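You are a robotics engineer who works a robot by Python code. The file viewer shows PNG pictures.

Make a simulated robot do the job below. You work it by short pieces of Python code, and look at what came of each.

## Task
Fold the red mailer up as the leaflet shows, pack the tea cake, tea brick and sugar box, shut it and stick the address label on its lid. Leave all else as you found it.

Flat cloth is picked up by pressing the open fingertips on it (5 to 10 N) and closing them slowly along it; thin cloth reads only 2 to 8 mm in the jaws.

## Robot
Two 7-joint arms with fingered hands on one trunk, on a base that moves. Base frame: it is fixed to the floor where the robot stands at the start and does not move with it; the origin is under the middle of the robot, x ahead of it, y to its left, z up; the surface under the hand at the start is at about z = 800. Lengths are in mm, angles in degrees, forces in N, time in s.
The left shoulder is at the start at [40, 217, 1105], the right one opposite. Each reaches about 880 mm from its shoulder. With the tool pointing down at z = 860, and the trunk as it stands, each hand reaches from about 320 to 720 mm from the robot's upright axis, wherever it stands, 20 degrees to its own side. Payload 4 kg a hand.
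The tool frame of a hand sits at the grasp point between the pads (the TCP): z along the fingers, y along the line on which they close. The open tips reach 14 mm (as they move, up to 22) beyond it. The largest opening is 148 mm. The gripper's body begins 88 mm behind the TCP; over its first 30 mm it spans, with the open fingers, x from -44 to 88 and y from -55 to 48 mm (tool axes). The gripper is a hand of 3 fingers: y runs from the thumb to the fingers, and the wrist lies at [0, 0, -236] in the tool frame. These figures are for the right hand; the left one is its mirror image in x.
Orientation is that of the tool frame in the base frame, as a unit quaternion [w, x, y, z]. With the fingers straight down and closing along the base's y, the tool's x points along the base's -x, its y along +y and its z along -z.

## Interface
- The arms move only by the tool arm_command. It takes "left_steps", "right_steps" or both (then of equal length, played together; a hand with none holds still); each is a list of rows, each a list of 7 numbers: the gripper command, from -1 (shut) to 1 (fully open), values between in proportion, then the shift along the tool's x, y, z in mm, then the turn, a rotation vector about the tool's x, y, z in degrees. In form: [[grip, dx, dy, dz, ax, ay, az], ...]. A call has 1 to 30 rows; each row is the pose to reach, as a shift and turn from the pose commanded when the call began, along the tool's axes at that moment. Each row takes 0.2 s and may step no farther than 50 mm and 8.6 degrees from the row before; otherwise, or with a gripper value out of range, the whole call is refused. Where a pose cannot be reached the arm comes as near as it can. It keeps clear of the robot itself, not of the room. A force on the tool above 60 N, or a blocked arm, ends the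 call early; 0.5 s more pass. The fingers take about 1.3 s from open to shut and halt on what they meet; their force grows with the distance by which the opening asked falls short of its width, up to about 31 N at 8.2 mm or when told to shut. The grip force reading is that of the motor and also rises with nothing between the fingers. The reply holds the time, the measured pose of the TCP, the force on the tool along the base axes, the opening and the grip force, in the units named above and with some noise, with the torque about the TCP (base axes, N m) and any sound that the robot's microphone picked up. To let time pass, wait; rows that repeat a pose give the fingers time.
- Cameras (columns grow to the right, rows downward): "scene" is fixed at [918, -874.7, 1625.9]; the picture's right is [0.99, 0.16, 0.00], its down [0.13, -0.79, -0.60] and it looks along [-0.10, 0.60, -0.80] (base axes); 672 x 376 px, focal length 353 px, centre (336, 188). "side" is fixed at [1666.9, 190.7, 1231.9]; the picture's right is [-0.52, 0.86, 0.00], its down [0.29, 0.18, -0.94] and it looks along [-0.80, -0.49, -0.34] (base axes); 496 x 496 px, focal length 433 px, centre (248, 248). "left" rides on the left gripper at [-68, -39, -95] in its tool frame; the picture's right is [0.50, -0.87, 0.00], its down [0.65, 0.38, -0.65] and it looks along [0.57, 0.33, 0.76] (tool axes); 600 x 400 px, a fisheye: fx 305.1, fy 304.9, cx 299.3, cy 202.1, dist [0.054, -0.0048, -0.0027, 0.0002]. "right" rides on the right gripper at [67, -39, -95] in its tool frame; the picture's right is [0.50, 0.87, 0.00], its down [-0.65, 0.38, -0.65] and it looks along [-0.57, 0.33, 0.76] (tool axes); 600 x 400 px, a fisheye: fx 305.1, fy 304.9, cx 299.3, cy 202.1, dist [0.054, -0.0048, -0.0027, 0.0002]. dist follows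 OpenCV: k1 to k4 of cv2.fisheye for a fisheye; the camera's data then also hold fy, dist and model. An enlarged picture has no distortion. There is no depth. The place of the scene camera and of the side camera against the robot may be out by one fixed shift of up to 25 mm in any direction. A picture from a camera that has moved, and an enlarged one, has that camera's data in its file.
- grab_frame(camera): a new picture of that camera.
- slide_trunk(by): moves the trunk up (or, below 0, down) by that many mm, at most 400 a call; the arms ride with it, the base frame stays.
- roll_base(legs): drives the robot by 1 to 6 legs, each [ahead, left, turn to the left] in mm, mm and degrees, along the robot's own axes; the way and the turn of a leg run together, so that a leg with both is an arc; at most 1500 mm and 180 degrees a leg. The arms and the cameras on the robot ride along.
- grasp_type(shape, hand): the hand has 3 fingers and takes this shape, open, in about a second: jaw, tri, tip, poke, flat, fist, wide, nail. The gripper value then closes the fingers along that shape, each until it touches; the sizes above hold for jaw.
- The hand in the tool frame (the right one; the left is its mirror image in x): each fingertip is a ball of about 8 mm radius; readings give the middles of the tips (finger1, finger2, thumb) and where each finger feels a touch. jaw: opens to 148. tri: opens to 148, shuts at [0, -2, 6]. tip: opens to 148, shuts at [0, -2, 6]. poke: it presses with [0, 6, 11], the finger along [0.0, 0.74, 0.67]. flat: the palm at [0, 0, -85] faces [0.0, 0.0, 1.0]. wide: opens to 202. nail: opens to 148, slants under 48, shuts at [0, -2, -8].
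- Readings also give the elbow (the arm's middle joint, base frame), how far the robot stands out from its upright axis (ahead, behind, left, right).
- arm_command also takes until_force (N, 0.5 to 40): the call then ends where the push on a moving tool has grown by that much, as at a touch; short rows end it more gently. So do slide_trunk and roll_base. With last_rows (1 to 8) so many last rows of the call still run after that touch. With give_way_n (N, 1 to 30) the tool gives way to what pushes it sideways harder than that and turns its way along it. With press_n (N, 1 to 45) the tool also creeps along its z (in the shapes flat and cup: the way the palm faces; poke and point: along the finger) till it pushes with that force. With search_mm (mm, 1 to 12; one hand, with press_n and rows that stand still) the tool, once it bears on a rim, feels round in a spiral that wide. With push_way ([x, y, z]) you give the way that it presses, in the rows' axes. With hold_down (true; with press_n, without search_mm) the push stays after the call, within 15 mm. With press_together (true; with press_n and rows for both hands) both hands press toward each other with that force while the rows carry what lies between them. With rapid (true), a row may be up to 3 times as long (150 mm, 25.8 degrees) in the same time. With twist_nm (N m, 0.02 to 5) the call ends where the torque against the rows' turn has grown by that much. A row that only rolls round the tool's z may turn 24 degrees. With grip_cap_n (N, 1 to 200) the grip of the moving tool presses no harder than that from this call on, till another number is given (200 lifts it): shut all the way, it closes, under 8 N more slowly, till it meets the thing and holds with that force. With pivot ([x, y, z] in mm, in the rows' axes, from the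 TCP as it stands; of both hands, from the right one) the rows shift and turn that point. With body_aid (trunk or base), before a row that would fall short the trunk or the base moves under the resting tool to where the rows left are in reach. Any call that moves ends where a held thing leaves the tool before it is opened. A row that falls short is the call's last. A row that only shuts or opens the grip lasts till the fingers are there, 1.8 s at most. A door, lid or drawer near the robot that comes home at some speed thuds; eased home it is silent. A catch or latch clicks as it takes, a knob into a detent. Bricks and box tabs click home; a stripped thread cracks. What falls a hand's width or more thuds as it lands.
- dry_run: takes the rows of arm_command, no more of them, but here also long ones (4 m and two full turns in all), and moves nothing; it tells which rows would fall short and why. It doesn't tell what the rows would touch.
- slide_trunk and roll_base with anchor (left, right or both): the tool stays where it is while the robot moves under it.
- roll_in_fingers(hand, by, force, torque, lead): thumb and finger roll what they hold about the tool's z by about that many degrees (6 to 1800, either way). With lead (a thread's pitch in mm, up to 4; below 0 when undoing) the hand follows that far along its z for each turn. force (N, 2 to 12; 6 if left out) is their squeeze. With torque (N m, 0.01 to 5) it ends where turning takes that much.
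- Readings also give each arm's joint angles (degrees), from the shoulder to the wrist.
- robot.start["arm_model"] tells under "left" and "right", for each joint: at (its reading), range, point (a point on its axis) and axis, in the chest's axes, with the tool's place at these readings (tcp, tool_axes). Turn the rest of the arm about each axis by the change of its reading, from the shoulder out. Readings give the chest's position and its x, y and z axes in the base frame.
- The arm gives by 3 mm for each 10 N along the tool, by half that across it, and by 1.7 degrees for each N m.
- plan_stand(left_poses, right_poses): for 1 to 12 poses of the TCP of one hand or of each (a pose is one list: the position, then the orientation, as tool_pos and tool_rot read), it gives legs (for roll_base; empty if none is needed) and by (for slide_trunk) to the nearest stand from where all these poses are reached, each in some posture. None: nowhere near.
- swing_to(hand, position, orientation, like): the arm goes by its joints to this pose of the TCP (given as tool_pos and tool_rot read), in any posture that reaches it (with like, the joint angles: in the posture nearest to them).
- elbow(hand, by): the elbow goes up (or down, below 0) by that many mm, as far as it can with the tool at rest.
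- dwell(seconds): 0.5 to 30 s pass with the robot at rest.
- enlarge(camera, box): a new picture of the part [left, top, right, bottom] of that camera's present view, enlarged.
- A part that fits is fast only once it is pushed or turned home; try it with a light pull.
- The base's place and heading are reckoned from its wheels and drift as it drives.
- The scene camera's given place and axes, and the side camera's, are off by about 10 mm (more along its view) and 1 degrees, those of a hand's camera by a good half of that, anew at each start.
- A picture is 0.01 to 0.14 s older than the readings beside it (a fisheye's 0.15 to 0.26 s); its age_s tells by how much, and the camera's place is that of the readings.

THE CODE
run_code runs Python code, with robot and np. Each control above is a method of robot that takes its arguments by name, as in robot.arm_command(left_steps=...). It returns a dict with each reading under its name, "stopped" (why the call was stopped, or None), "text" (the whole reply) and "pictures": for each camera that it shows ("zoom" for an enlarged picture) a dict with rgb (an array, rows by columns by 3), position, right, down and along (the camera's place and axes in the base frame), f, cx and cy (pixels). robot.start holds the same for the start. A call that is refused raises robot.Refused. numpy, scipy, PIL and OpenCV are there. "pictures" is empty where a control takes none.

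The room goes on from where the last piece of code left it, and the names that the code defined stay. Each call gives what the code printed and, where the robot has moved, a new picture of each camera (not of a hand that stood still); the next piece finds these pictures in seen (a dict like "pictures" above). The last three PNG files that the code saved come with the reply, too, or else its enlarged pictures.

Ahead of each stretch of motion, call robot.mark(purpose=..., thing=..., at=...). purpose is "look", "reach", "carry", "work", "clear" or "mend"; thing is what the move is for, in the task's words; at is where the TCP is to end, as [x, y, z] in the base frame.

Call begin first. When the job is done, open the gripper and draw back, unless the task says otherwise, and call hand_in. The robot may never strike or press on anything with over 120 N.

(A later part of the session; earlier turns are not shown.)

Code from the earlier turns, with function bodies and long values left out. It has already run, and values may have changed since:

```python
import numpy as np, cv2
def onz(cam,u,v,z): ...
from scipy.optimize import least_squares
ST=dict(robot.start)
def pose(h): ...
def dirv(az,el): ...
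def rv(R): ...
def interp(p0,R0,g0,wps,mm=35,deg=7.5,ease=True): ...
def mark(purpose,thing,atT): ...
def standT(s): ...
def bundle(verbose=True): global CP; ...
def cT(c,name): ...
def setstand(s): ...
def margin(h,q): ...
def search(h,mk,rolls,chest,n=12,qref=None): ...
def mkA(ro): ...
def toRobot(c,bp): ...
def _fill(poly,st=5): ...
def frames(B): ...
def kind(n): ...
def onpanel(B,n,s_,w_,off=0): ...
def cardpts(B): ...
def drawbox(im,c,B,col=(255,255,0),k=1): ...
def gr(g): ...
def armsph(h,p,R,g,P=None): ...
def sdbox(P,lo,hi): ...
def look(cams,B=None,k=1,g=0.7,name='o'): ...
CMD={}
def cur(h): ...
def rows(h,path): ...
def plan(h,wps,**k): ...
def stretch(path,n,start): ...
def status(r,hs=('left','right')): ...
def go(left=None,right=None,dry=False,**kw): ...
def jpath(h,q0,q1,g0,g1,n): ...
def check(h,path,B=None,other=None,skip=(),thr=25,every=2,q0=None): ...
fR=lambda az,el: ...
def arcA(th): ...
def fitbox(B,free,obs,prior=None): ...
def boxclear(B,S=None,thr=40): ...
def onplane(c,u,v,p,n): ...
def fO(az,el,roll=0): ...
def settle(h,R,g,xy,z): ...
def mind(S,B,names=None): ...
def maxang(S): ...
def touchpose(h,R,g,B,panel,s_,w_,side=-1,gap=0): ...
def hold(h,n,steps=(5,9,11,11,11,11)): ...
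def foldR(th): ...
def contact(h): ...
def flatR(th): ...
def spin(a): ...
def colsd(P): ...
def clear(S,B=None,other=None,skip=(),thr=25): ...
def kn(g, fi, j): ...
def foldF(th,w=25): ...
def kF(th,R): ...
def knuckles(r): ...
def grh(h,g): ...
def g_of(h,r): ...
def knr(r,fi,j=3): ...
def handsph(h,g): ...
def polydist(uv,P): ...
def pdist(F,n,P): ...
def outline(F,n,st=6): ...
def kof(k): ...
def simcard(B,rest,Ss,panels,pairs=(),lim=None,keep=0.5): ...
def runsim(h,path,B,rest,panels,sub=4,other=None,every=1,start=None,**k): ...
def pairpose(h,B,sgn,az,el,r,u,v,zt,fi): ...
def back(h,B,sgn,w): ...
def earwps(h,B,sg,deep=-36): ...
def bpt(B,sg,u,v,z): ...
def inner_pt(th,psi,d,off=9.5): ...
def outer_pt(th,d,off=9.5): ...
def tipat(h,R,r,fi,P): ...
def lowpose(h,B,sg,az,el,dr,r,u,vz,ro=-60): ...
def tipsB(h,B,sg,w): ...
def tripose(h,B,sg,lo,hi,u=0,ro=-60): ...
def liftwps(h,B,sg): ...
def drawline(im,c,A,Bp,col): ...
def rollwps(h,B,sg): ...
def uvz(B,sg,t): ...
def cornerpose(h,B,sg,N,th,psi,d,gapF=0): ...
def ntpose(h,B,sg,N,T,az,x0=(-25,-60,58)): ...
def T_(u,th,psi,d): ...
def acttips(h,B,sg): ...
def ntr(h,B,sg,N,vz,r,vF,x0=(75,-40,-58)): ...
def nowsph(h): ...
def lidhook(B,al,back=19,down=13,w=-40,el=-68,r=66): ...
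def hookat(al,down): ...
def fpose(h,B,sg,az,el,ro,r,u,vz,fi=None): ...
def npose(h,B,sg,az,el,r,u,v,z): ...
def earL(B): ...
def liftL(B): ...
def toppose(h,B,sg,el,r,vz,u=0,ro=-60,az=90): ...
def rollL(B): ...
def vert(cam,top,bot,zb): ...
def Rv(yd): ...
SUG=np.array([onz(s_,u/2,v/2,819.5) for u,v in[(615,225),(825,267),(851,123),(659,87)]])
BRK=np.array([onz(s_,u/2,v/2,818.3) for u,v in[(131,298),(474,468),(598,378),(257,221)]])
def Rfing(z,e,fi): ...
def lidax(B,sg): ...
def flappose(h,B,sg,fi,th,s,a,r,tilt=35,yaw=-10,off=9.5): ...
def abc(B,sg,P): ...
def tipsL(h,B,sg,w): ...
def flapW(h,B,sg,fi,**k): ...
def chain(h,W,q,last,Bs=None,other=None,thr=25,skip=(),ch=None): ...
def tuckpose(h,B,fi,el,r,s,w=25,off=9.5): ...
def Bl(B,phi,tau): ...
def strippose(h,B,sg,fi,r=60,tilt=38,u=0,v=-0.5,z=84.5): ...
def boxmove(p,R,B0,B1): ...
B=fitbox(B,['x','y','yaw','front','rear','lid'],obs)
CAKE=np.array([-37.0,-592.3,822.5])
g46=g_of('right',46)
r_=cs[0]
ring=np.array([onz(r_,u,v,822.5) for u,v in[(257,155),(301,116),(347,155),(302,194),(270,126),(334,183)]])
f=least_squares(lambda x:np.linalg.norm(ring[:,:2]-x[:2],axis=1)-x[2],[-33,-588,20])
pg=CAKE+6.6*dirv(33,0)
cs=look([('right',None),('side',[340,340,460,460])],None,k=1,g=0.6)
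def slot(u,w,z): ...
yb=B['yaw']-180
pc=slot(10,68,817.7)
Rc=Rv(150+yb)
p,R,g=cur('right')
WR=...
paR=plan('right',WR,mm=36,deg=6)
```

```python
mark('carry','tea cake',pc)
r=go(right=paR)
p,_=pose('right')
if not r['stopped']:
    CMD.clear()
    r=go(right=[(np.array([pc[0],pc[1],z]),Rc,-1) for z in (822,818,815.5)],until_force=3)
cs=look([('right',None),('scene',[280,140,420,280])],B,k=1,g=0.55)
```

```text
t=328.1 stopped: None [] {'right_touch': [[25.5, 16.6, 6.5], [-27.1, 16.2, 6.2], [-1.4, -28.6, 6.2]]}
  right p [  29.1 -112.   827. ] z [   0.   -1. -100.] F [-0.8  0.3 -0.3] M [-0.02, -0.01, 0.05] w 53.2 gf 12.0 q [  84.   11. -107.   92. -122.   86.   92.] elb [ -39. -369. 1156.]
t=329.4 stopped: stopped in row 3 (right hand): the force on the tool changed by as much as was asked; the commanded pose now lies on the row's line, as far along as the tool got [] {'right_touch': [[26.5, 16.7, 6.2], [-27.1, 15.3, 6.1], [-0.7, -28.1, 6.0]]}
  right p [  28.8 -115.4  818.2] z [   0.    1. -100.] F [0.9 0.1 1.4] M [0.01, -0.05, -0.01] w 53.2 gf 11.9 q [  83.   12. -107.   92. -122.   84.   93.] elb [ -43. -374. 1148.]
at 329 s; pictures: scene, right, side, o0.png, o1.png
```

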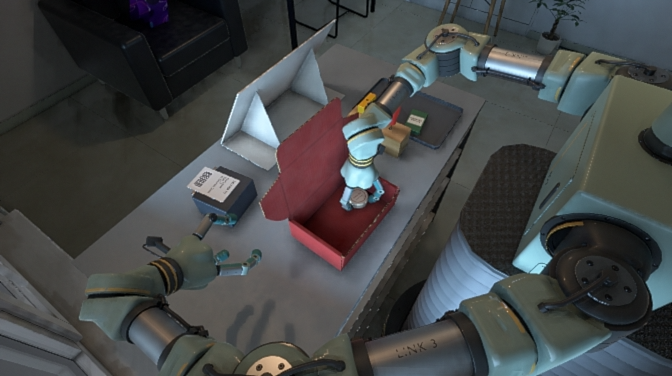

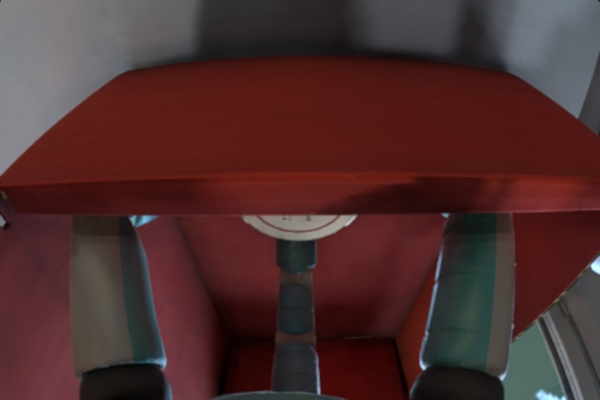

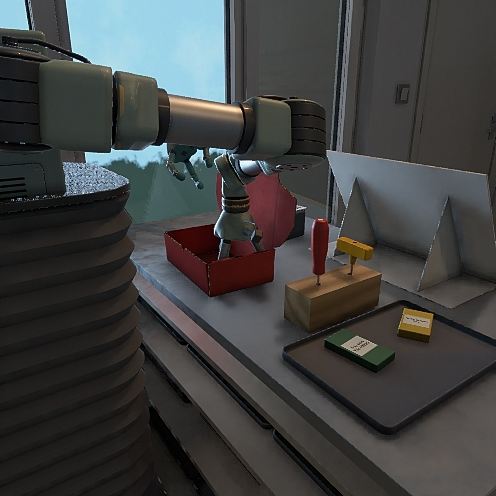

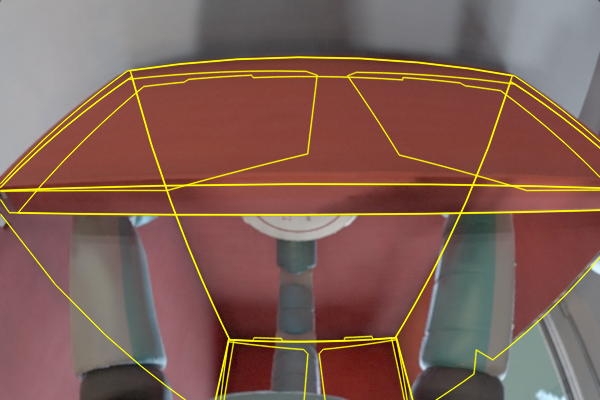

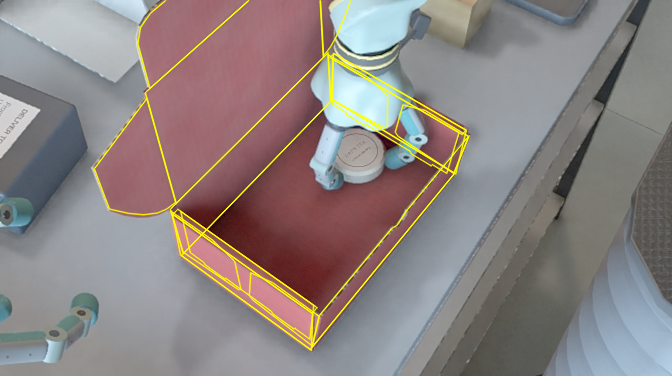

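```python
CMD.clear();p,R,g=cur('right')
BC=BRK.mean(0);d=(BRK[0]-BRK[1])+(BRK[3]-BRK[2]);ang=np.degrees(np.arctan2(d[1],d[0]));print(BC,ang)
Rb=Rv(ang+90);pb=BC+13*dirv(ang+90,0);pb[2]=818.5
g43=g_of('right',43);g58=g_of('right',58)
WR=[(p+[0,1,45],R,g43),(p+[-2,2,88],R,g43),(np.array([-25,-185,932.]),Rv(152),g43),(np.array([-75,-345,930.]),Rv(170),g43),(np.array([-35,-462,900.]),Rv(185),g58),(pb+[0,0,45],Rb,g58),(pb+[0,0,28],Rb,g58)]
paR=plan('right',WR,mm=36,deg=6)
o=check('right',paR,B,None,every=1,thr=25)
```

```text
[  29.  -479.8  818.3] 98.12955646792888
0 [  29. -115.  837.] [  85.   12. -107.   92. -121.   86.   92.] elb [ -38. -374. 1159.]  stripp/th:9 innerp/th:9 earRp/th:13 earFp/f1:13 sidep/th:15 rear/th:17 lid/th:17 base/tip1:20 dustp/th:21 table/tip1:23
1 [  29. -114.  870.] [  88.   13. -105.   94. -119.   88.   91.] elb [ -37. -377. 1182.]  lid/th:11 innerp/th:13 stripp/th:13 dustp/th:13 earRp/th:17 earFp/f1:17 sidep/th:19 rear/th:21
2 [  27. -113.  905.] [  92.   13. -104.   96. -116.   91.   91.] elb [ -37. -379. 1206.]  lid/th:16 dustp/th:18 innerp/tipT:25 stripp/tipT:25
3 [  13. -129.  920.] [  94.   16. -103.  101. -116.   92.   90.] elb [ -40. -397. 1218.]  
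4 [ -12. -163.  930.] [  96.   22. -104.  111. -117.   92.   91.] elb [ -50. -433. 1227.]  
5 [ -30. -195.  932.] [  97.   27. -105.  117. -117.   91.   89.] elb [ -62. -465. 1232.]  
6 [ -44. -228.  932.] [  98.   32. -106.  123. -118.   91.   86.] elb [ -77. -497. 1235.]  
7 [ -58. -262.  932.] [  99.   38. -108.  127. -119.   90.   81.] elb [ -97. -529. 1238.]  
8 [ -68. -296.  931.] [ 101.   44. -111.  130. -119.   89.   74.] elb [-121. -561. 1241.]  
9 [ -74. -331.  930.] [ 102.   50. -113.  132. -119.   88.   66.] elb [-148. -589. 1243.]  
10 [ -74. -365.  929.] [ 104.   56. -116.  131. -119.   88.   56.] elb [-176. -613. 1243.]  
11 [ -65. -403.  922.] [ 106.   61. -119.  128. -119.   87.   44.] elb [-202. -632. 1241.]  
12 [ -52. -437.  912.] [ 106.   64. -122.  123. -118.   85.   32.] elb [-219. -643. 1236.]  
13 [ -36. -461.  901.] [ 106.   65. -123.  117. -117.   83.   22.] elb [-223. -646. 1232.]  
14 [  -5. -476.  885.] [ 103.   62. -123.  109. -114.   80.   16.] elb [-207. -637. 1227.]  
15 [  16. -482.  861.] [  99.   59. -123.  102. -112.   76.   12.] elb [-190. -627. 1217.]  
16 [  16. -482.  847.] [  97.   59. -123.  101. -112.   74.   13.] elb [-187. -625. 1210.]  tray/tip1:15
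at 329 s; pictures: none, as the robot has not moved
```

```python
mark('clear','tea cake',p+[0,0,90])
r=go(right=[(p,R,g43)]*2,grip_cap_n=14)
mark('reach','tea brick',pb)
r=go(right=paR)
cs=look([('right',None),('side',[305,295,425,415]),('scene',[280,140,420,280])],None,k=2,g=0.55)
```

```text
t=331.3 stopped: None [] {'right_touch': [[33.1, 19.6, 14.8], None, None]}
  right p [  28.6 -115.4  818.1] z [   0.    1. -100.] F [0.8 0.8 1. ] M [-0.07, 0.05, 0.05] w 65.3 gf 0.0 q [  83.   12. -107.   92. -122.   84.   93.] elb [ -43. -374. 1148.]
t=335.5 stopped: None [] {}
  right p [  16.5 -482.3  848. ] z [  -0.   -0. -100.] F [1.2 0.1 0.1] M [0.0, 0.01, -0.01] w 97.0 gf 0.1 q [  96.   60. -121.  102. -114.   76.   13.] elb [-190. -628. 1208.]
at 336 s; pictures: scene, right, side, o0.png, o1.png, o2.png
```

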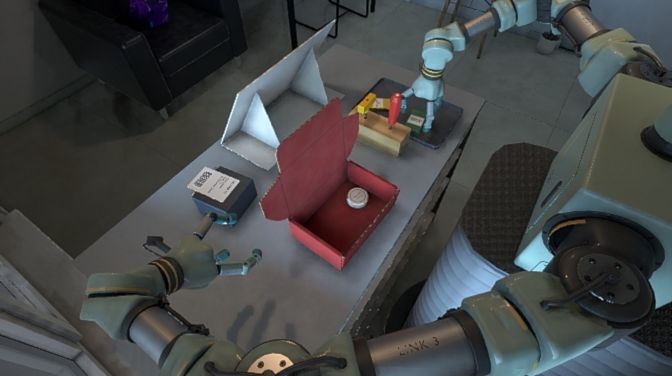

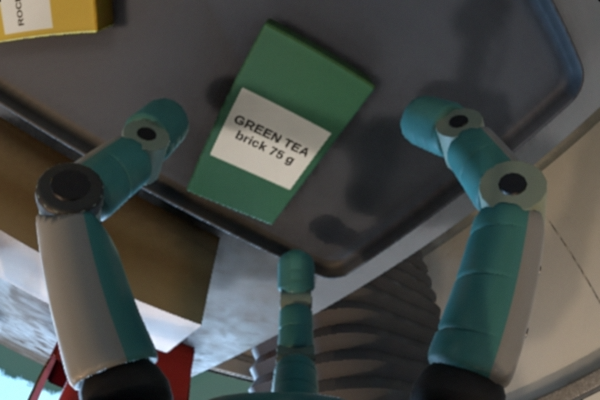

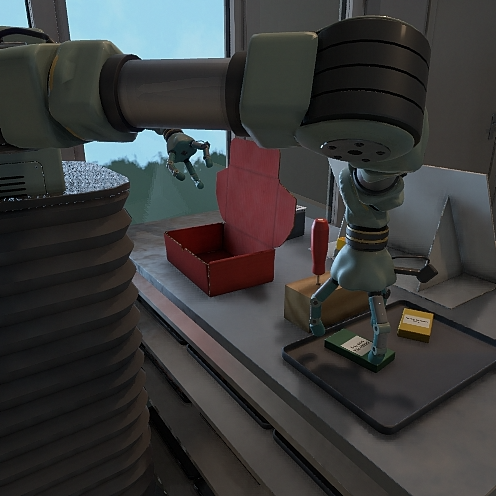

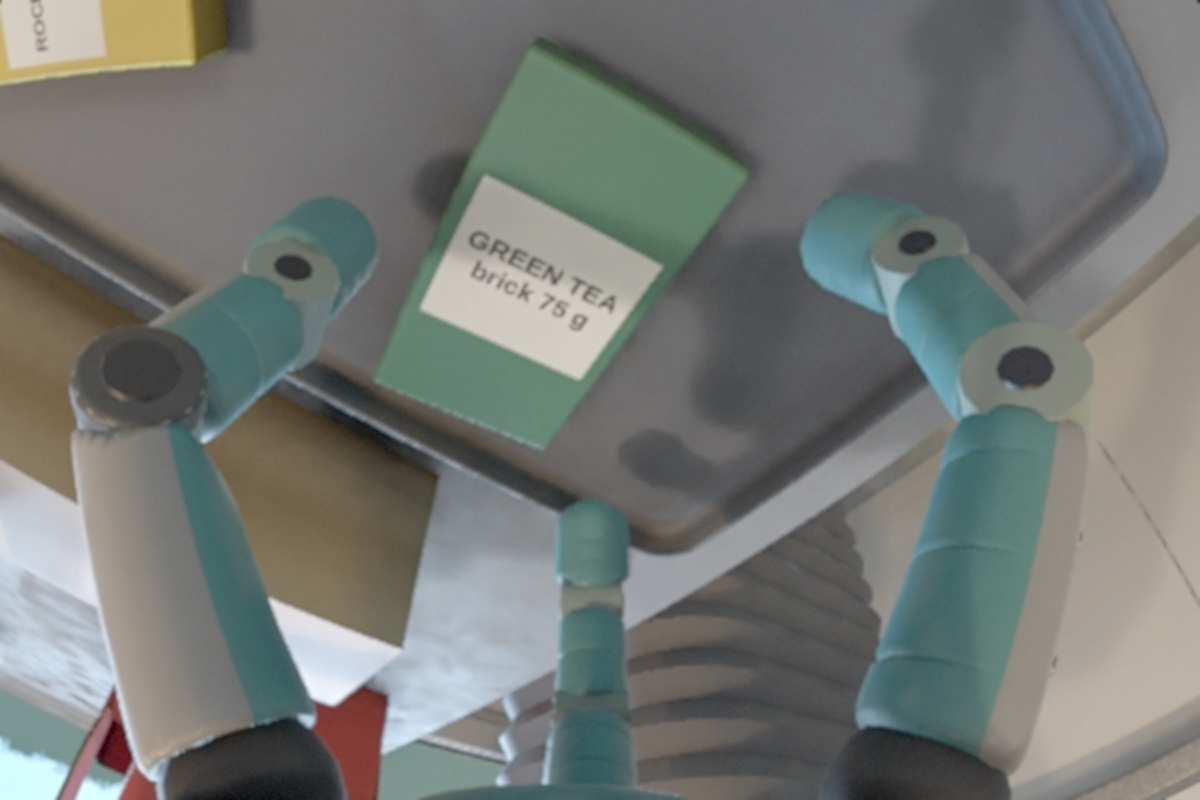

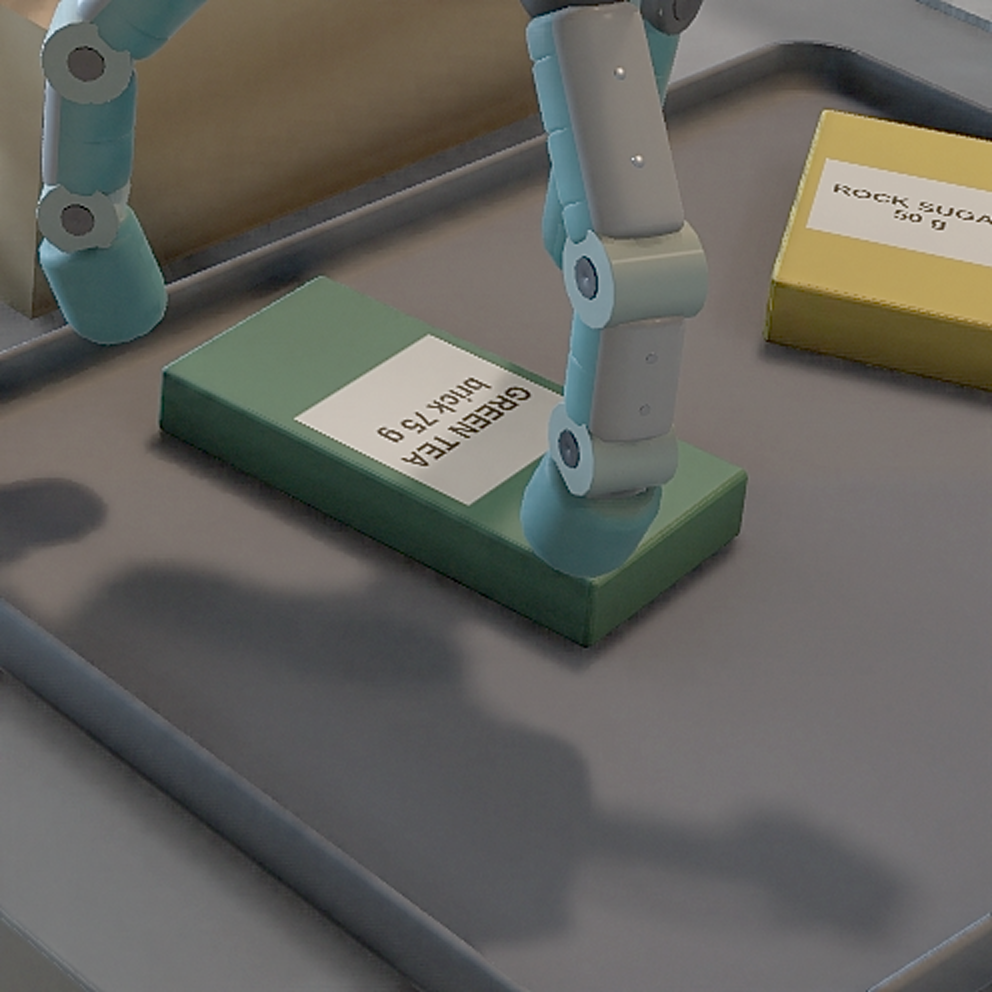

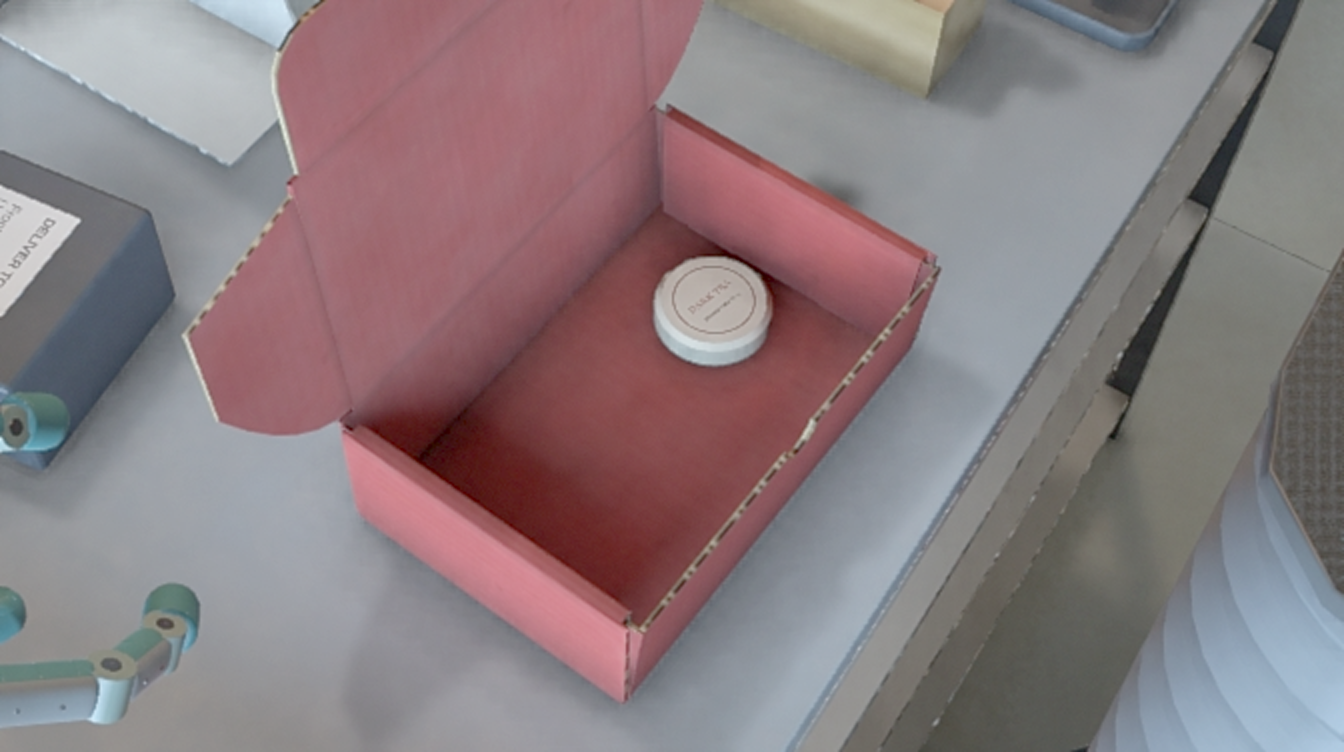

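```python
r_=cs[0];c_=cs[2]
Q=np.array([onz(r_,u/2,v/2,818.3) for u,v in[(534,47),(748,178),(543,449),(376,381)]]);print(Q,Q.mean(0),np.linalg.norm(Q-np.roll(Q,1,0),axis=1))
print('cake in box',uvz(B,1,onz(c_,714/2,298/2,821.5)))
BC=(Q.mean(0)+BRK.mean(0))/2;pb=BC+12.5*dirv(ang+90,0);pb[2]=818.5;print(pb)
if np.linalg.norm(Q.mean(0)-BRK.mean(0))<5:
    r=go(right=[(np.array([pb[0],pb[1],z]),Rb,g58) for z in (836,825,820,818.5)]+[(pb,Rb,-1)]*2,grip_cap_n=12)
    print(ST['right_fingertips'])
    cs=look([('right',None)],None,k=1,g=0.55)
```

```text
[[  63.  -524.4  818.3]
 [  10.9 -530.6  818.3]
 [  -2.  -435.6  818.3]
 [  49.5 -428.5  818.3]] [  30.3 -479.8  818.3] [96.8 52.5 95.9 52. ]
cake in box [ 10.4 -49.2  20. ]
[  17.3 -481.5  818.5]
t=339.4 stopped: None [] {'right_touch': [[27.2, 13.5, 4.8], [-24.9, 13.4, 4.6], [0.1, -41.1, 5.5]]}
  right p [  17.8 -482.   818.7] z [  -0.   -0. -100.] F [-0.9 -0.   0.6] M [-0.02, -0.05, 0.01] w 65.0 gf 12.1 q [  92.   58. -120.  100. -115.   72.   14.] elb [-183. -623. 1191.]
[[28.1, 19.1, 4.9], [-25.2, 18.2, 5.3], [0.0, -47.5, 5.4]]
at 339 s; pictures: scene, right, side, o0.png
```

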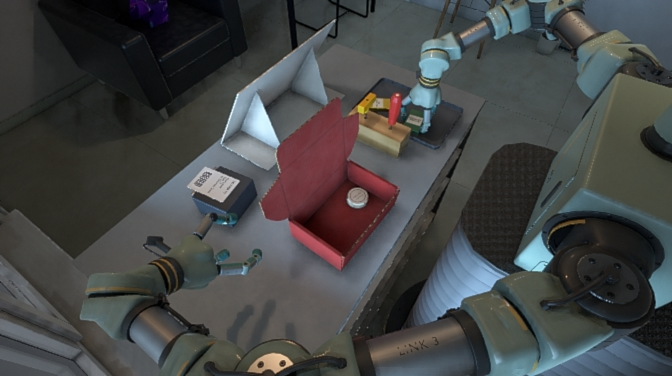

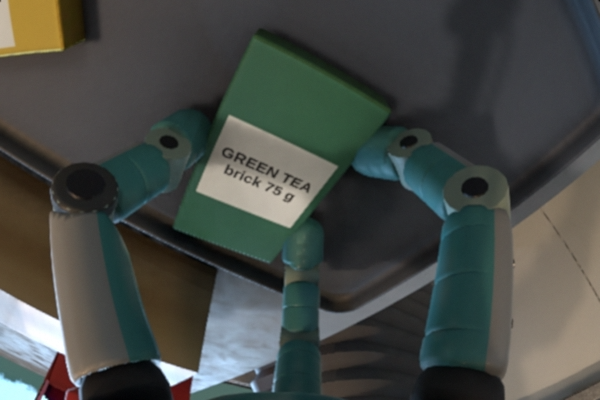

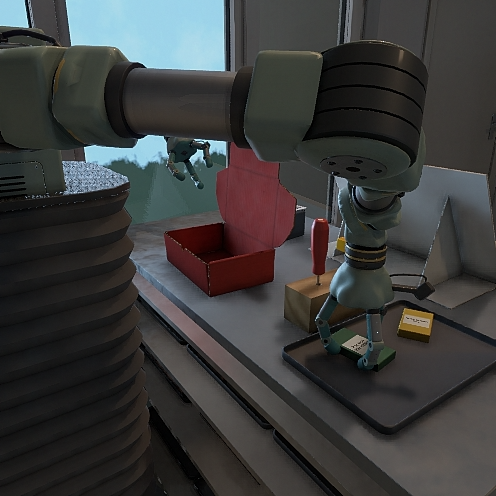

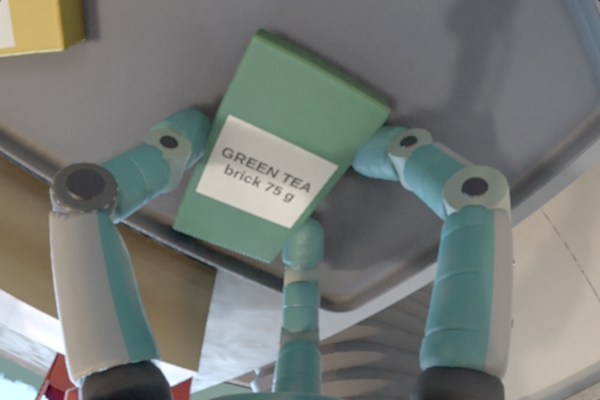

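```python
pc=slot(8,-71,817.7);Rc=Rv(90+yb);print(pc)
p,R,g=cur('right')
WR=[(p+[-3,0,45],R,-1),(np.array([-45,-450,915.]),Rv(180),-1),(np.array([-78,-340,935.]),Rv(160),-1),(np.array([-45,-170,940.]),Rv(125),-1),(np.array([10,-25,935.]),Rv(92),-1),(pc+[-1,-4,92],Rc,-1),(pc+[0,-2,45],Rc,-1),(pc+[0,-1,10],Rc,-1)]
paR=plan('right',WR,mm=36,deg=7)
o=check('right',[(p_,R_,g_of('right',44)) for p_,R_,_ in paR],B,nowsph('left'),every=1,thr=25)
```

```text
[ 35.3  25.4 817.7]
0 [  17. -482.  841.] [  94.   59. -120.  101. -114.   75.   13.] elb [-188. -625. 1202.]  tray/tip1:9
1 [  11. -481.  872.] [  99.   61. -120.  104. -114.   79.   13.] elb [-197. -632. 1217.]  
2 [ -16. -470.  897.] [ 103.   64. -120.  112. -116.   83.   20.] elb [-215. -642. 1227.]  
3 [ -43. -452.  914.] [ 105.   65. -120.  120. -118.   87.   28.] elb [-225. -647. 1232.]  
4 [ -58. -427.  923.] [ 105.   64. -118.  125. -119.   88.   39.] elb [-218. -643. 1235.]  
5 [ -70. -392.  930.] [ 104.   60. -116.  129. -120.   90.   53.] elb [-198. -630. 1238.]  
6 [ -77. -355.  934.] [ 102.   55. -113.  132. -120.   91.   67.] elb [-170. -609. 1238.]  
7 [ -77. -321.  936.] [ 100.   49. -110.  132. -120.   92.   79.] elb [-143. -585. 1237.]  
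8 [ -73. -287.  937.] [  98.   43. -107.  131. -120.   93.   90.] elb [-117. -557. 1234.]  
9 [ -67. -254.  939.] [  97.   38. -104.  128. -120.   94.  100.] elb [ -94. -526. 1230.]  
10 [ -59. -220.  939.] [  95.   32. -102.  125. -120.   96.  108.] elb [ -76. -495. 1225.]  
11 [ -50. -188.  940.] [  94.   27. -100.  121. -121.   97.  116.] elb [ -61. -463. 1220.]  
12 [ -41. -156.  940.] [  93.   22.  -99.  116. -121.   98.  122.] elb [ -50. -433. 1215.]  
13 [ -31. -125.  940.] [  92.   17.  -97.  111. -121.  100.  128.] elb [ -42. -402. 1210.]  
14 [-20. -95. 939.] [  91.   12.  -96.  105. -121.  101.  133.] elb [ -37. -372. 1205.]  
15 [ -8. -66. 938.] [  90.    7.  -96.   98. -122.  102.  138.] elb [ -34. -342. 1201.]  
16 [  5. -37. 936.] [  90.    3.  -95.   90. -122.  102.  141.] elb [ -34. -312. 1196.]  
17 [ 20.  -5. 930.] [  89.   -3.  -95.   81. -122.  103.  143.] elb [ -38. -277. 1190.]  
18 [ 34.  21. 911.] [  87.   -8.  -96.   71. -123.  101.  143.] elb [ -44. -246. 1176.]  lid/f2:18 dustm/f2:21
19 [ 35.  23. 878.] [  83.   -9.  -97.   69. -125.   99.  143.] elb [ -47. -241. 1154.]  innerm/f1:14 stripm/f2:14 lid/f2:15 dustm/f2:17 earRm/f2:18 earFm/f1:18 sidem/f2:21
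20 [ 35.  24. 842.] [  79.  -10.  -98.   66. -126.   96.  143.] elb [ -53. -236. 1130.]  stripm/f1:6 innerm/f1:6 earFm/f1:10 earRm/f2:10 lid/f2:12 sidem/f1:12 rear/f2:13 dustm/f2:14 base/tipT:25
21 [ 35.  24. 828.] [  78.  -10.  -99.   65. -127.   94.  143.] elb [ -55. -234. 1121.]  innerm/f2:3 stripm/f1:4 earFm/f1:7 earRm/f2:7 sidem/f2:10 rear/f2:11 base/tipT:11 lid/f2:11 dustm/f2:14 table/tip1:14
at 339 s; pictures: none, as the robot has not moved
```

```python
mark('carry','tea brick',pc)
r=go(right=paR)
if not r['stopped']:
    r=go(right=[(np.array([pc[0],pc[1],z]),Rc,-1) for z in (822,818,815.5)],until_force=3)
print(uvz(B,1,pose('right')[0])+[0,121.7,0])
cs=look([('right',None),('scene',[280,140,420,280])],B,k=1,g=0.55)
```

```text
t=344.9 stopped: None [] {'right_touch': [[28.5, 11.7, 4.5], [-25.8, 11.8, 4.9], [0.1, -43.5, 6.6]]}
  right p [ 33.1  26.1 825.6] z [  -1.   -0. -100.] F [ 0.3  0.1 -0.9] M [0.02, -0.02, -0.03] w 66.1 gf 12.1 q [  79.  -10. -100.   67. -126.   94.  144.] elb [ -55. -235. 1124.]
t=346.3 stopped: stopped in row 3 (right hand): the force on the tool changed by as much as was asked; the commanded pose now lies on the row's line, as far along as the tool got [] {'right_touch': [[28.2, 12.3, 5.1], [-26.0, 11.3, 4.4], [-0.1, -43.4, 6.7]]}
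  right p [ 33.1  24.7 818.2] z [  -1.   -0. -100.] F [-0.6  0.9 -1. ] M [-0.01, 0.03, 0.03] w 66.2 gf 12.0 q [  78.  -10. -100.   66. -126.   93.  144.] elb [ -53. -235. 1120.]
[  5.9 -70.1  16.7]
at 346 s; pictures: scene, right, side, o0.png, o1.png
```

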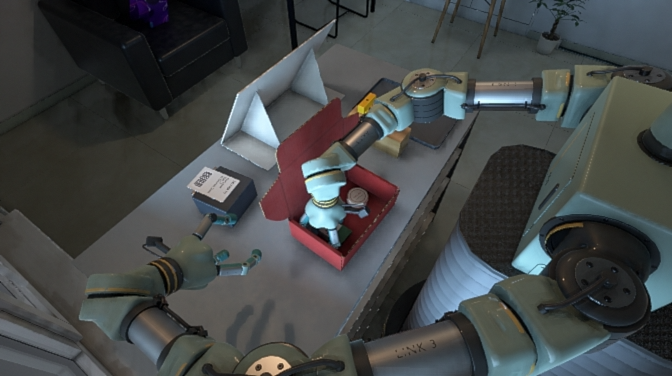

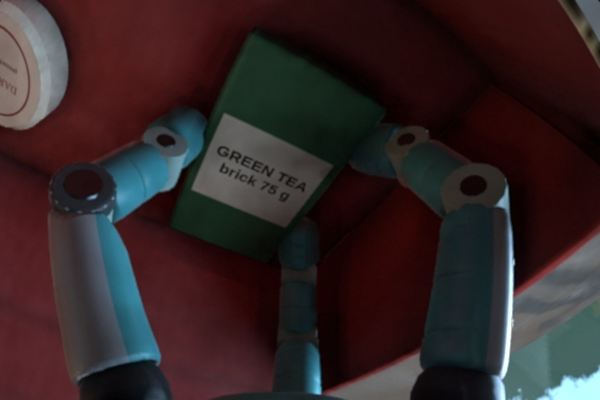

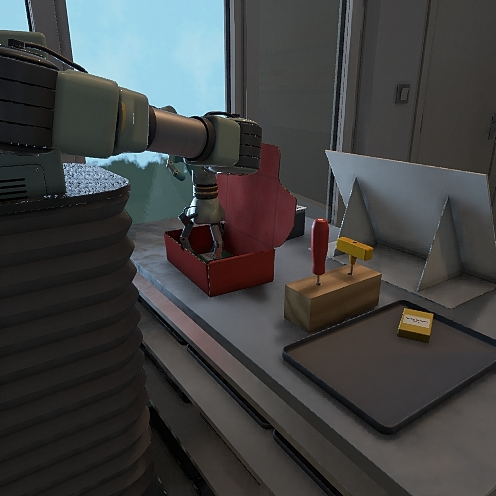

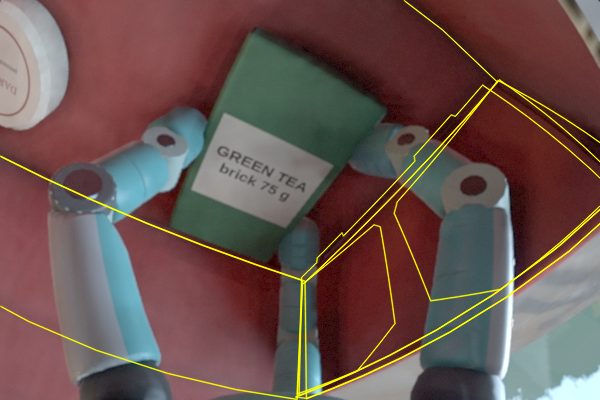

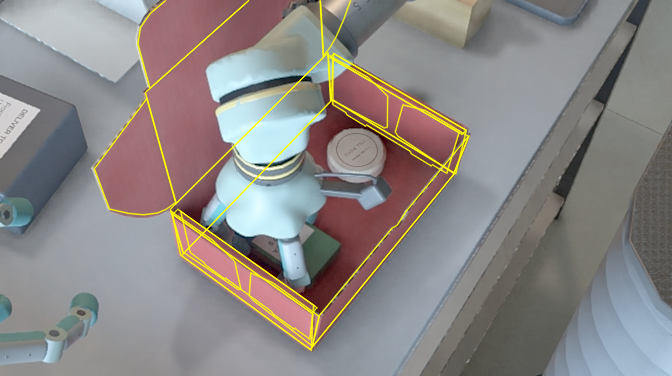

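```python
CMD.clear();p,R,g=cur('right')
SC=SUG.mean(0);d=(SUG[3]-SUG[0])+(SUG[2]-SUG[1]);angS=np.degrees(np.arctan2(d[1],d[0]));print(SC,angS)
Rs=Rv(angS+180);ps=SC+9*dirv(angS,0);ps[2]=818.5
g51=g_of('right',51)
rt=dirv(yb-90,0)
p1=p+3*rt+[0,0,1]
WR=[(p1+rt*1+[0,0,45],R,g51),(p1+rt*4+[-2,0,88],R,g51),(np.array([5,-35,937.]),Rv(98),g_of('right',40)),(np.array([-45,-170,940.]),Rv(130),g_of('right',35)),(np.array([-75,-345,935.]),Rv(172),g_of('right',35)),(np.array([-25,-470,915.]),Rv(195),g_of('right',42)),(np.array([90,-492,895.]),Rv(206),g51),(ps+[-8,-3,52],Rs,g51),(ps+[0,0,28],Rs,g51)]
paR=interp(p1,R,g51,WR,mm=38,deg=7.5)
o=check('right',paR,B,nowsph('left'),every=1,thr=30)
```

```text
[ 173.6 -484.5  819.5] 29.124308559353867
0 [ 33.  21. 842.] [  80.   -9.  -99.   68. -124.   95.  143.] elb [ -51. -238. 1133.]  stripm/f2:7 innerm/f2:7 earRm/f2:11 earFm/f1:12 lid/f2:12 sidem/f2:13 rear/f2:14 dustm/f2:14 base/tip2:24 front/f1:25 table/tip2:27
1 [ 32.  20. 880.] [  84.   -8.  -98.   71. -123.   98.  143.] elb [ -46. -244. 1158.]  innerm/f2:14 stripm/f2:14 lid/f2:15 dustm/f2:18 earRm/tip2:18 earFm/tip1:19 sidem/f2:21 rear/f2:25
2 [ 29.  15. 913.] [  88.   -7.  -96.   74. -121.  101.  142.] elb [ -42. -252. 1181.]  lid/f2:22 dustm/f2:26
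3 [ 13. -17. 933.] [  90.   -1.  -96.   85. -120.  101.  140.] elb [ -36. -290. 1197.]  
4 [ -1. -50. 938.] [  91.    5.  -96.   94. -120.  101.  137.] elb [ -35. -326. 1204.]  
5 [-14. -81. 939.] [  92.   10.  -97.  102. -120.  100.  132.] elb [ -36. -357. 1208.]  
6 [ -27. -112.  940.] [  93.   15.  -98.  108. -120.   99.  127.] elb [ -40. -388. 1213.]  
7 [ -38. -143.  940.] [  94.   20.  -99.  114. -119.   97.  121.] elb [ -47. -419. 1218.]  
8 [ -46. -174.  940.] [  95.   25. -101.  119. -119.   96.  114.] elb [ -57. -449. 1224.]  
9 [ -53. -205.  940.] [  96.   30. -103.  123. -119.   94.  106.] elb [ -70. -479. 1229.]  
10 [ -61. -235.  939.] [  98.   34. -105.  126. -119.   93.   98.] elb [ -85. -507. 1234.]  
11 [ -67. -265.  938.] [  99.   40. -107.  129. -119.   92.   88.] elb [-103. -535. 1238.]  
12 [ -72. -296.  937.] [ 101.   45. -110.  131. -118.   90.   78.] elb [-124. -561. 1242.]  
13 [ -75. -327.  936.] [ 103.   50. -113.  132. -118.   89.   66.] elb [-148. -587. 1245.]  
14 [ -74. -361.  934.] [ 105.   55. -116.  131. -118.   88.   54.] elb [-175. -610. 1246.]  
15 [ -65. -402.  929.] [ 107.   61. -119.  128. -117.   88.   38.] elb [-204. -631. 1244.]  
16 [ -49. -441.  923.] [ 109.   64. -122.  122. -116.   86.   23.] elb [-223. -643. 1241.]  
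17 [ -29. -467.  916.] [ 109.   65. -124.  116. -114.   85.   10.] elb [-226. -645. 1240.]  
18 [  -3. -479.  910.] [ 107.   63. -124.  109. -112.   83.    2.] elb [-213. -637. 1240.]  
19 [  35. -487.  905.] [ 105.   58. -123.   99. -108.   81.   -7.] elb [-189. -622. 1239.]  
20 [  76. -492.  898.] [ 102.   53. -122.   88. -104.   80.  -16.] elb [-161. -600. 1234.]  
21 [ 115. -491.  890.] [  99.   47. -121.   76. -100.   80.  -25.] elb [-133. -574. 1225.]  
22 [ 155. -487.  881.] [  95.   40. -120.   62.  -96.   81.  -34.] elb [-104. -539. 1210.]  
23 [ 178. -482.  863.] [  91.   35. -119.   51.  -94.   81.  -40.] elb [ -85. -511. 1189.]  
24 [ 181. -480.  846.] [  89.   33. -118.   48.  -93.   80.  -41.] elb [ -81. -502. 1177.]  tray/tip1:14
at 346 s; pictures: none, as the robot has not moved
```

```python
mark('clear','tea brick',p+[0,0,90])
r=go(right=[(p,R,g51),(p+1.5*rt,R,g51),(p1,R,g51)])
mark('reach','sugar box',ps)
r=go(right=paR)
cs=look([('right',None),('scene',[280,140,420,280])],None,k=2,g=0.55)
```

```text
t=348.1 stopped: None [] {}
  right p [ 34.1  23.5 818.4] z [  -1.   -0. -100.] F [ 0.7 -0.3 -0.7] M [-0.02, 0.02, 0.02] w 86.3 gf 0.1 q [  78.  -10. -100.   67. -126.   93.  144.] elb [ -56. -238. 1120.]
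t=354.5 stopped: None [] {}
  right p [ 180.9 -478.8  844.4] z [   0.   -0. -100.] F [ 0.4 -0.1 -0.4] M [-0.03, 0.01, 0.0] w 85.7 gf 0.0 q [  89.   35. -116.   52.  -96.   81.  -38.] elb [ -86. -511. 1181.]
at 354 s; pictures: scene, right, side, o0.png, o1.png
```

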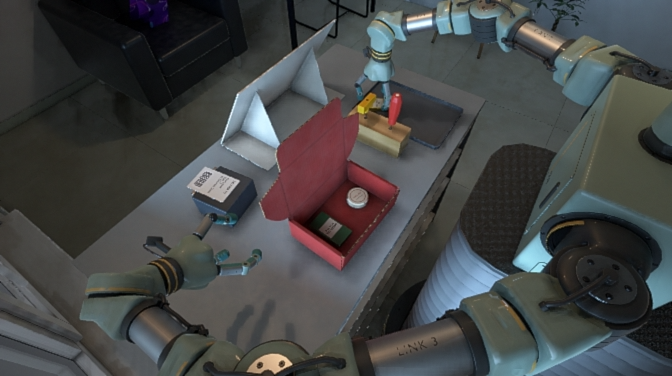

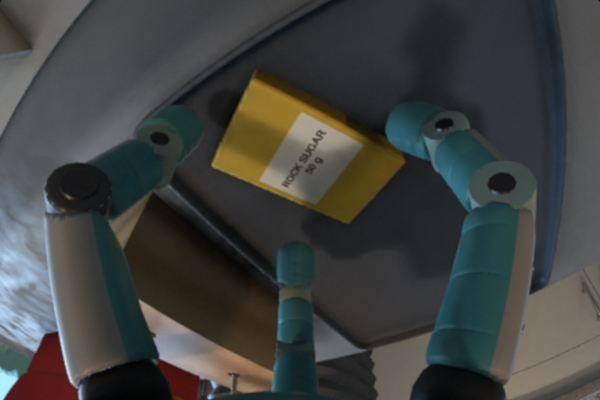

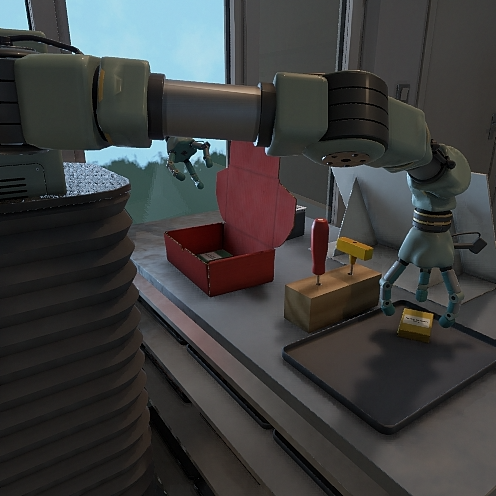

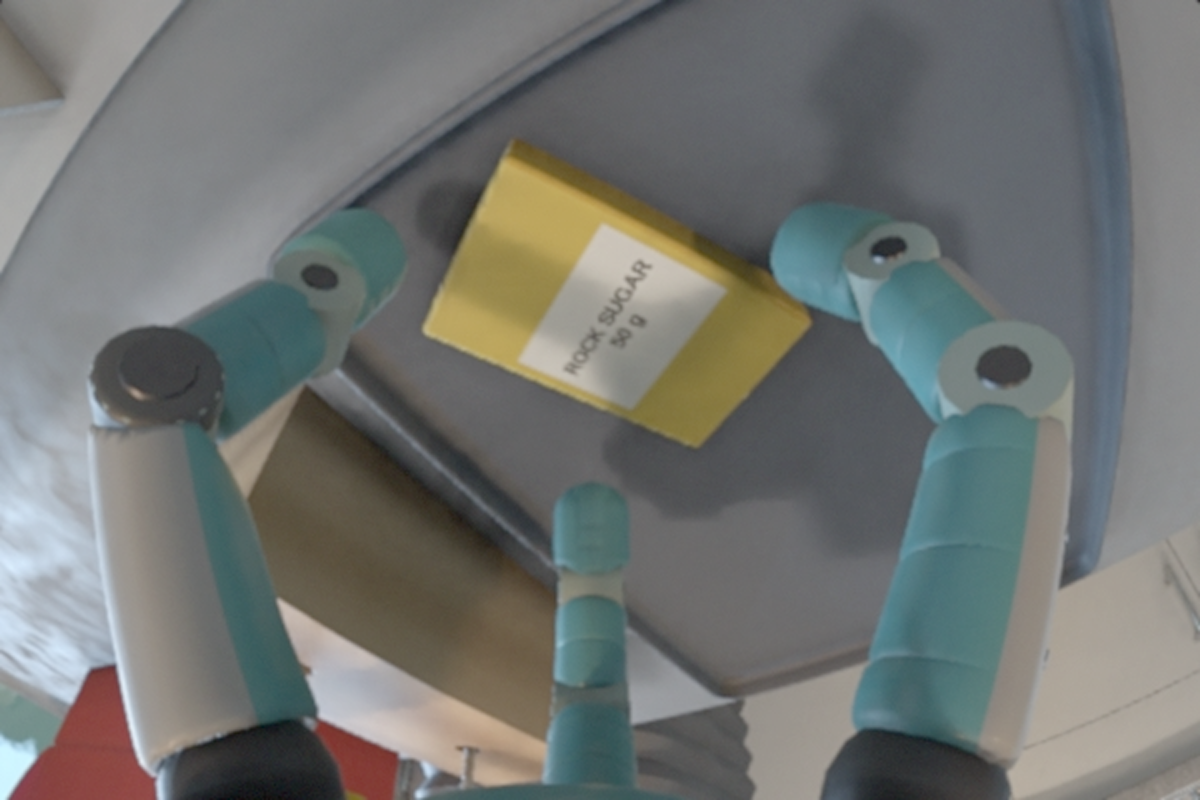

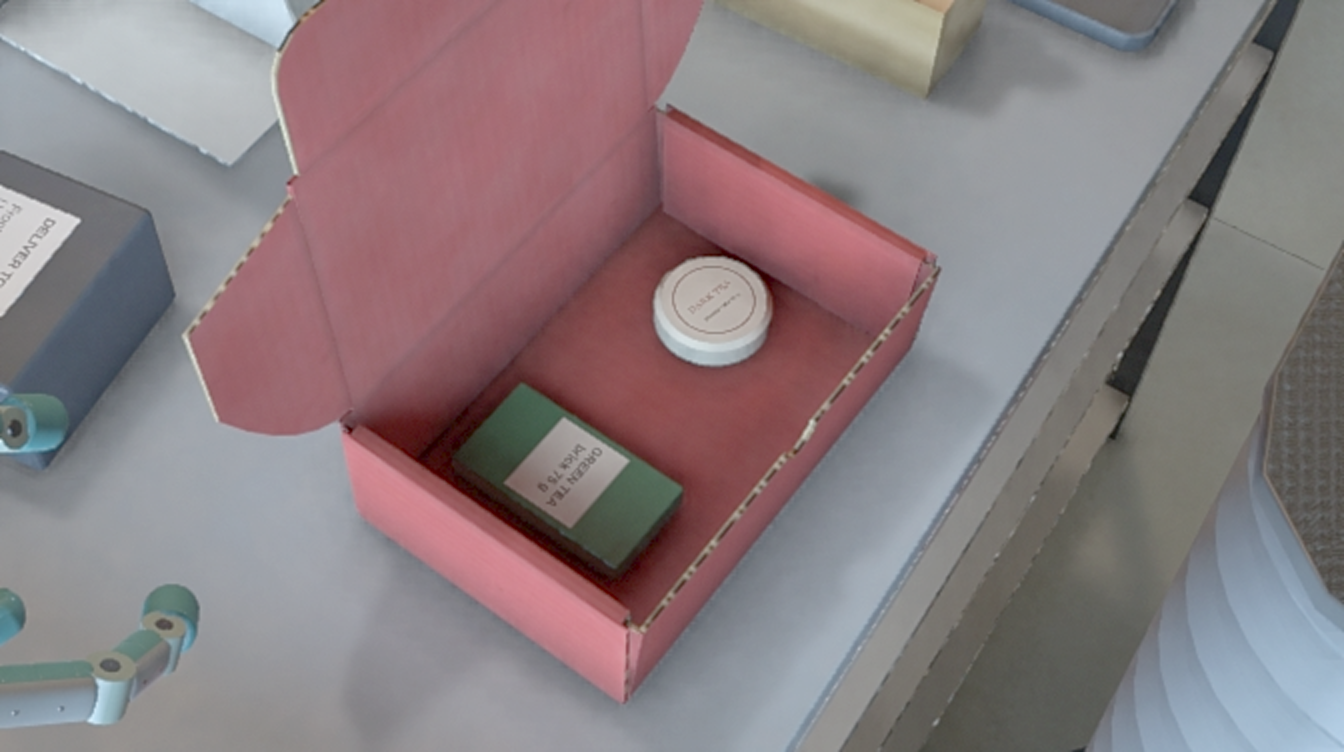

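```python
r_,c_=cs
Q=np.array([onz(r_,u/2,v/2,819.5) for u,v in[(507,156),(810,323),(697,447),(423,332)]]);print(Q,Q.mean(0),np.linalg.norm(Q-np.roll(Q,1,0),axis=1))
print('rim',np.array([onz(r_,u/2,v/2,816) for u,v in[(330,205),(450,115),(600,20)]]))
print('thumb',ps+51*dirv(angS,0))
BRI=np.array([uvz(B,1,onz(c_,u/2,v/2,817.3))+[0,121.7,0] for u,v in[(520,381),(682,487),(616,565),(454,457)]]);print(BRI)
```

```text
[[ 224.8 -486.   819.5]
 [ 152.5 -525.8  819.5]
 [ 127.9 -482.5  819.5]
 [ 200.1 -441.9  819.5]] [ 176.3 -484.   819.5] [50.6 82.6 49.8 82.9]
rim [[ 238.3 -444.2  816. ]
 [ 238.2 -480.3  816. ]
 [ 237.9 -516.3  816. ]]
thumb [ 226.  -455.3  818.5]
[[ 58.2 -25.1  15.8]
 [-40.7 -24.1  15.8]
 [-41.  -76.2  15.8]
 [ 55.8 -78.3  15.8]]
at 354 s; pictures: none, as the robot has not moved
```

```python
SC2=(Q.mean(0)*2+SC)/3;ps=SC2+9*dirv(angS,0);ps[2]=818.8
g47=g_of('right',47)
r=go(right=[(np.array([ps[0],ps[1],z]),Rs,g47) for z in (836,826,821,818.8)]+[(ps,Rs,-1)]*2,grip_cap_n=10)
print(ST['right_fingertips'])
cs=look([('right',None)],None,k=2,g=0.55)
```

```text
t=357.2 stopped: None [] {'right_touch': [[27.1, 18.1, 7.8], [-26.3, 17.9, 6.3], [-0.3, -25.2, 5.7]]}
  right p [ 181.5 -480.4  819.3] z [   0.   -0. -100.] F [ 0.2 -0.7  1.6] M [-0.08, 0.02, 0.03] w 53.3 gf 9.9 q [  85.   33. -116.   47.  -96.   79.  -39.] elb [ -84. -506. 1158.]
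[[30.5, 18.1, 6.0], [-32.3, 17.8, 4.6], [0.5, -30.9, 5.1]]
at 357 s; pictures: scene, right, side, o0.png
```

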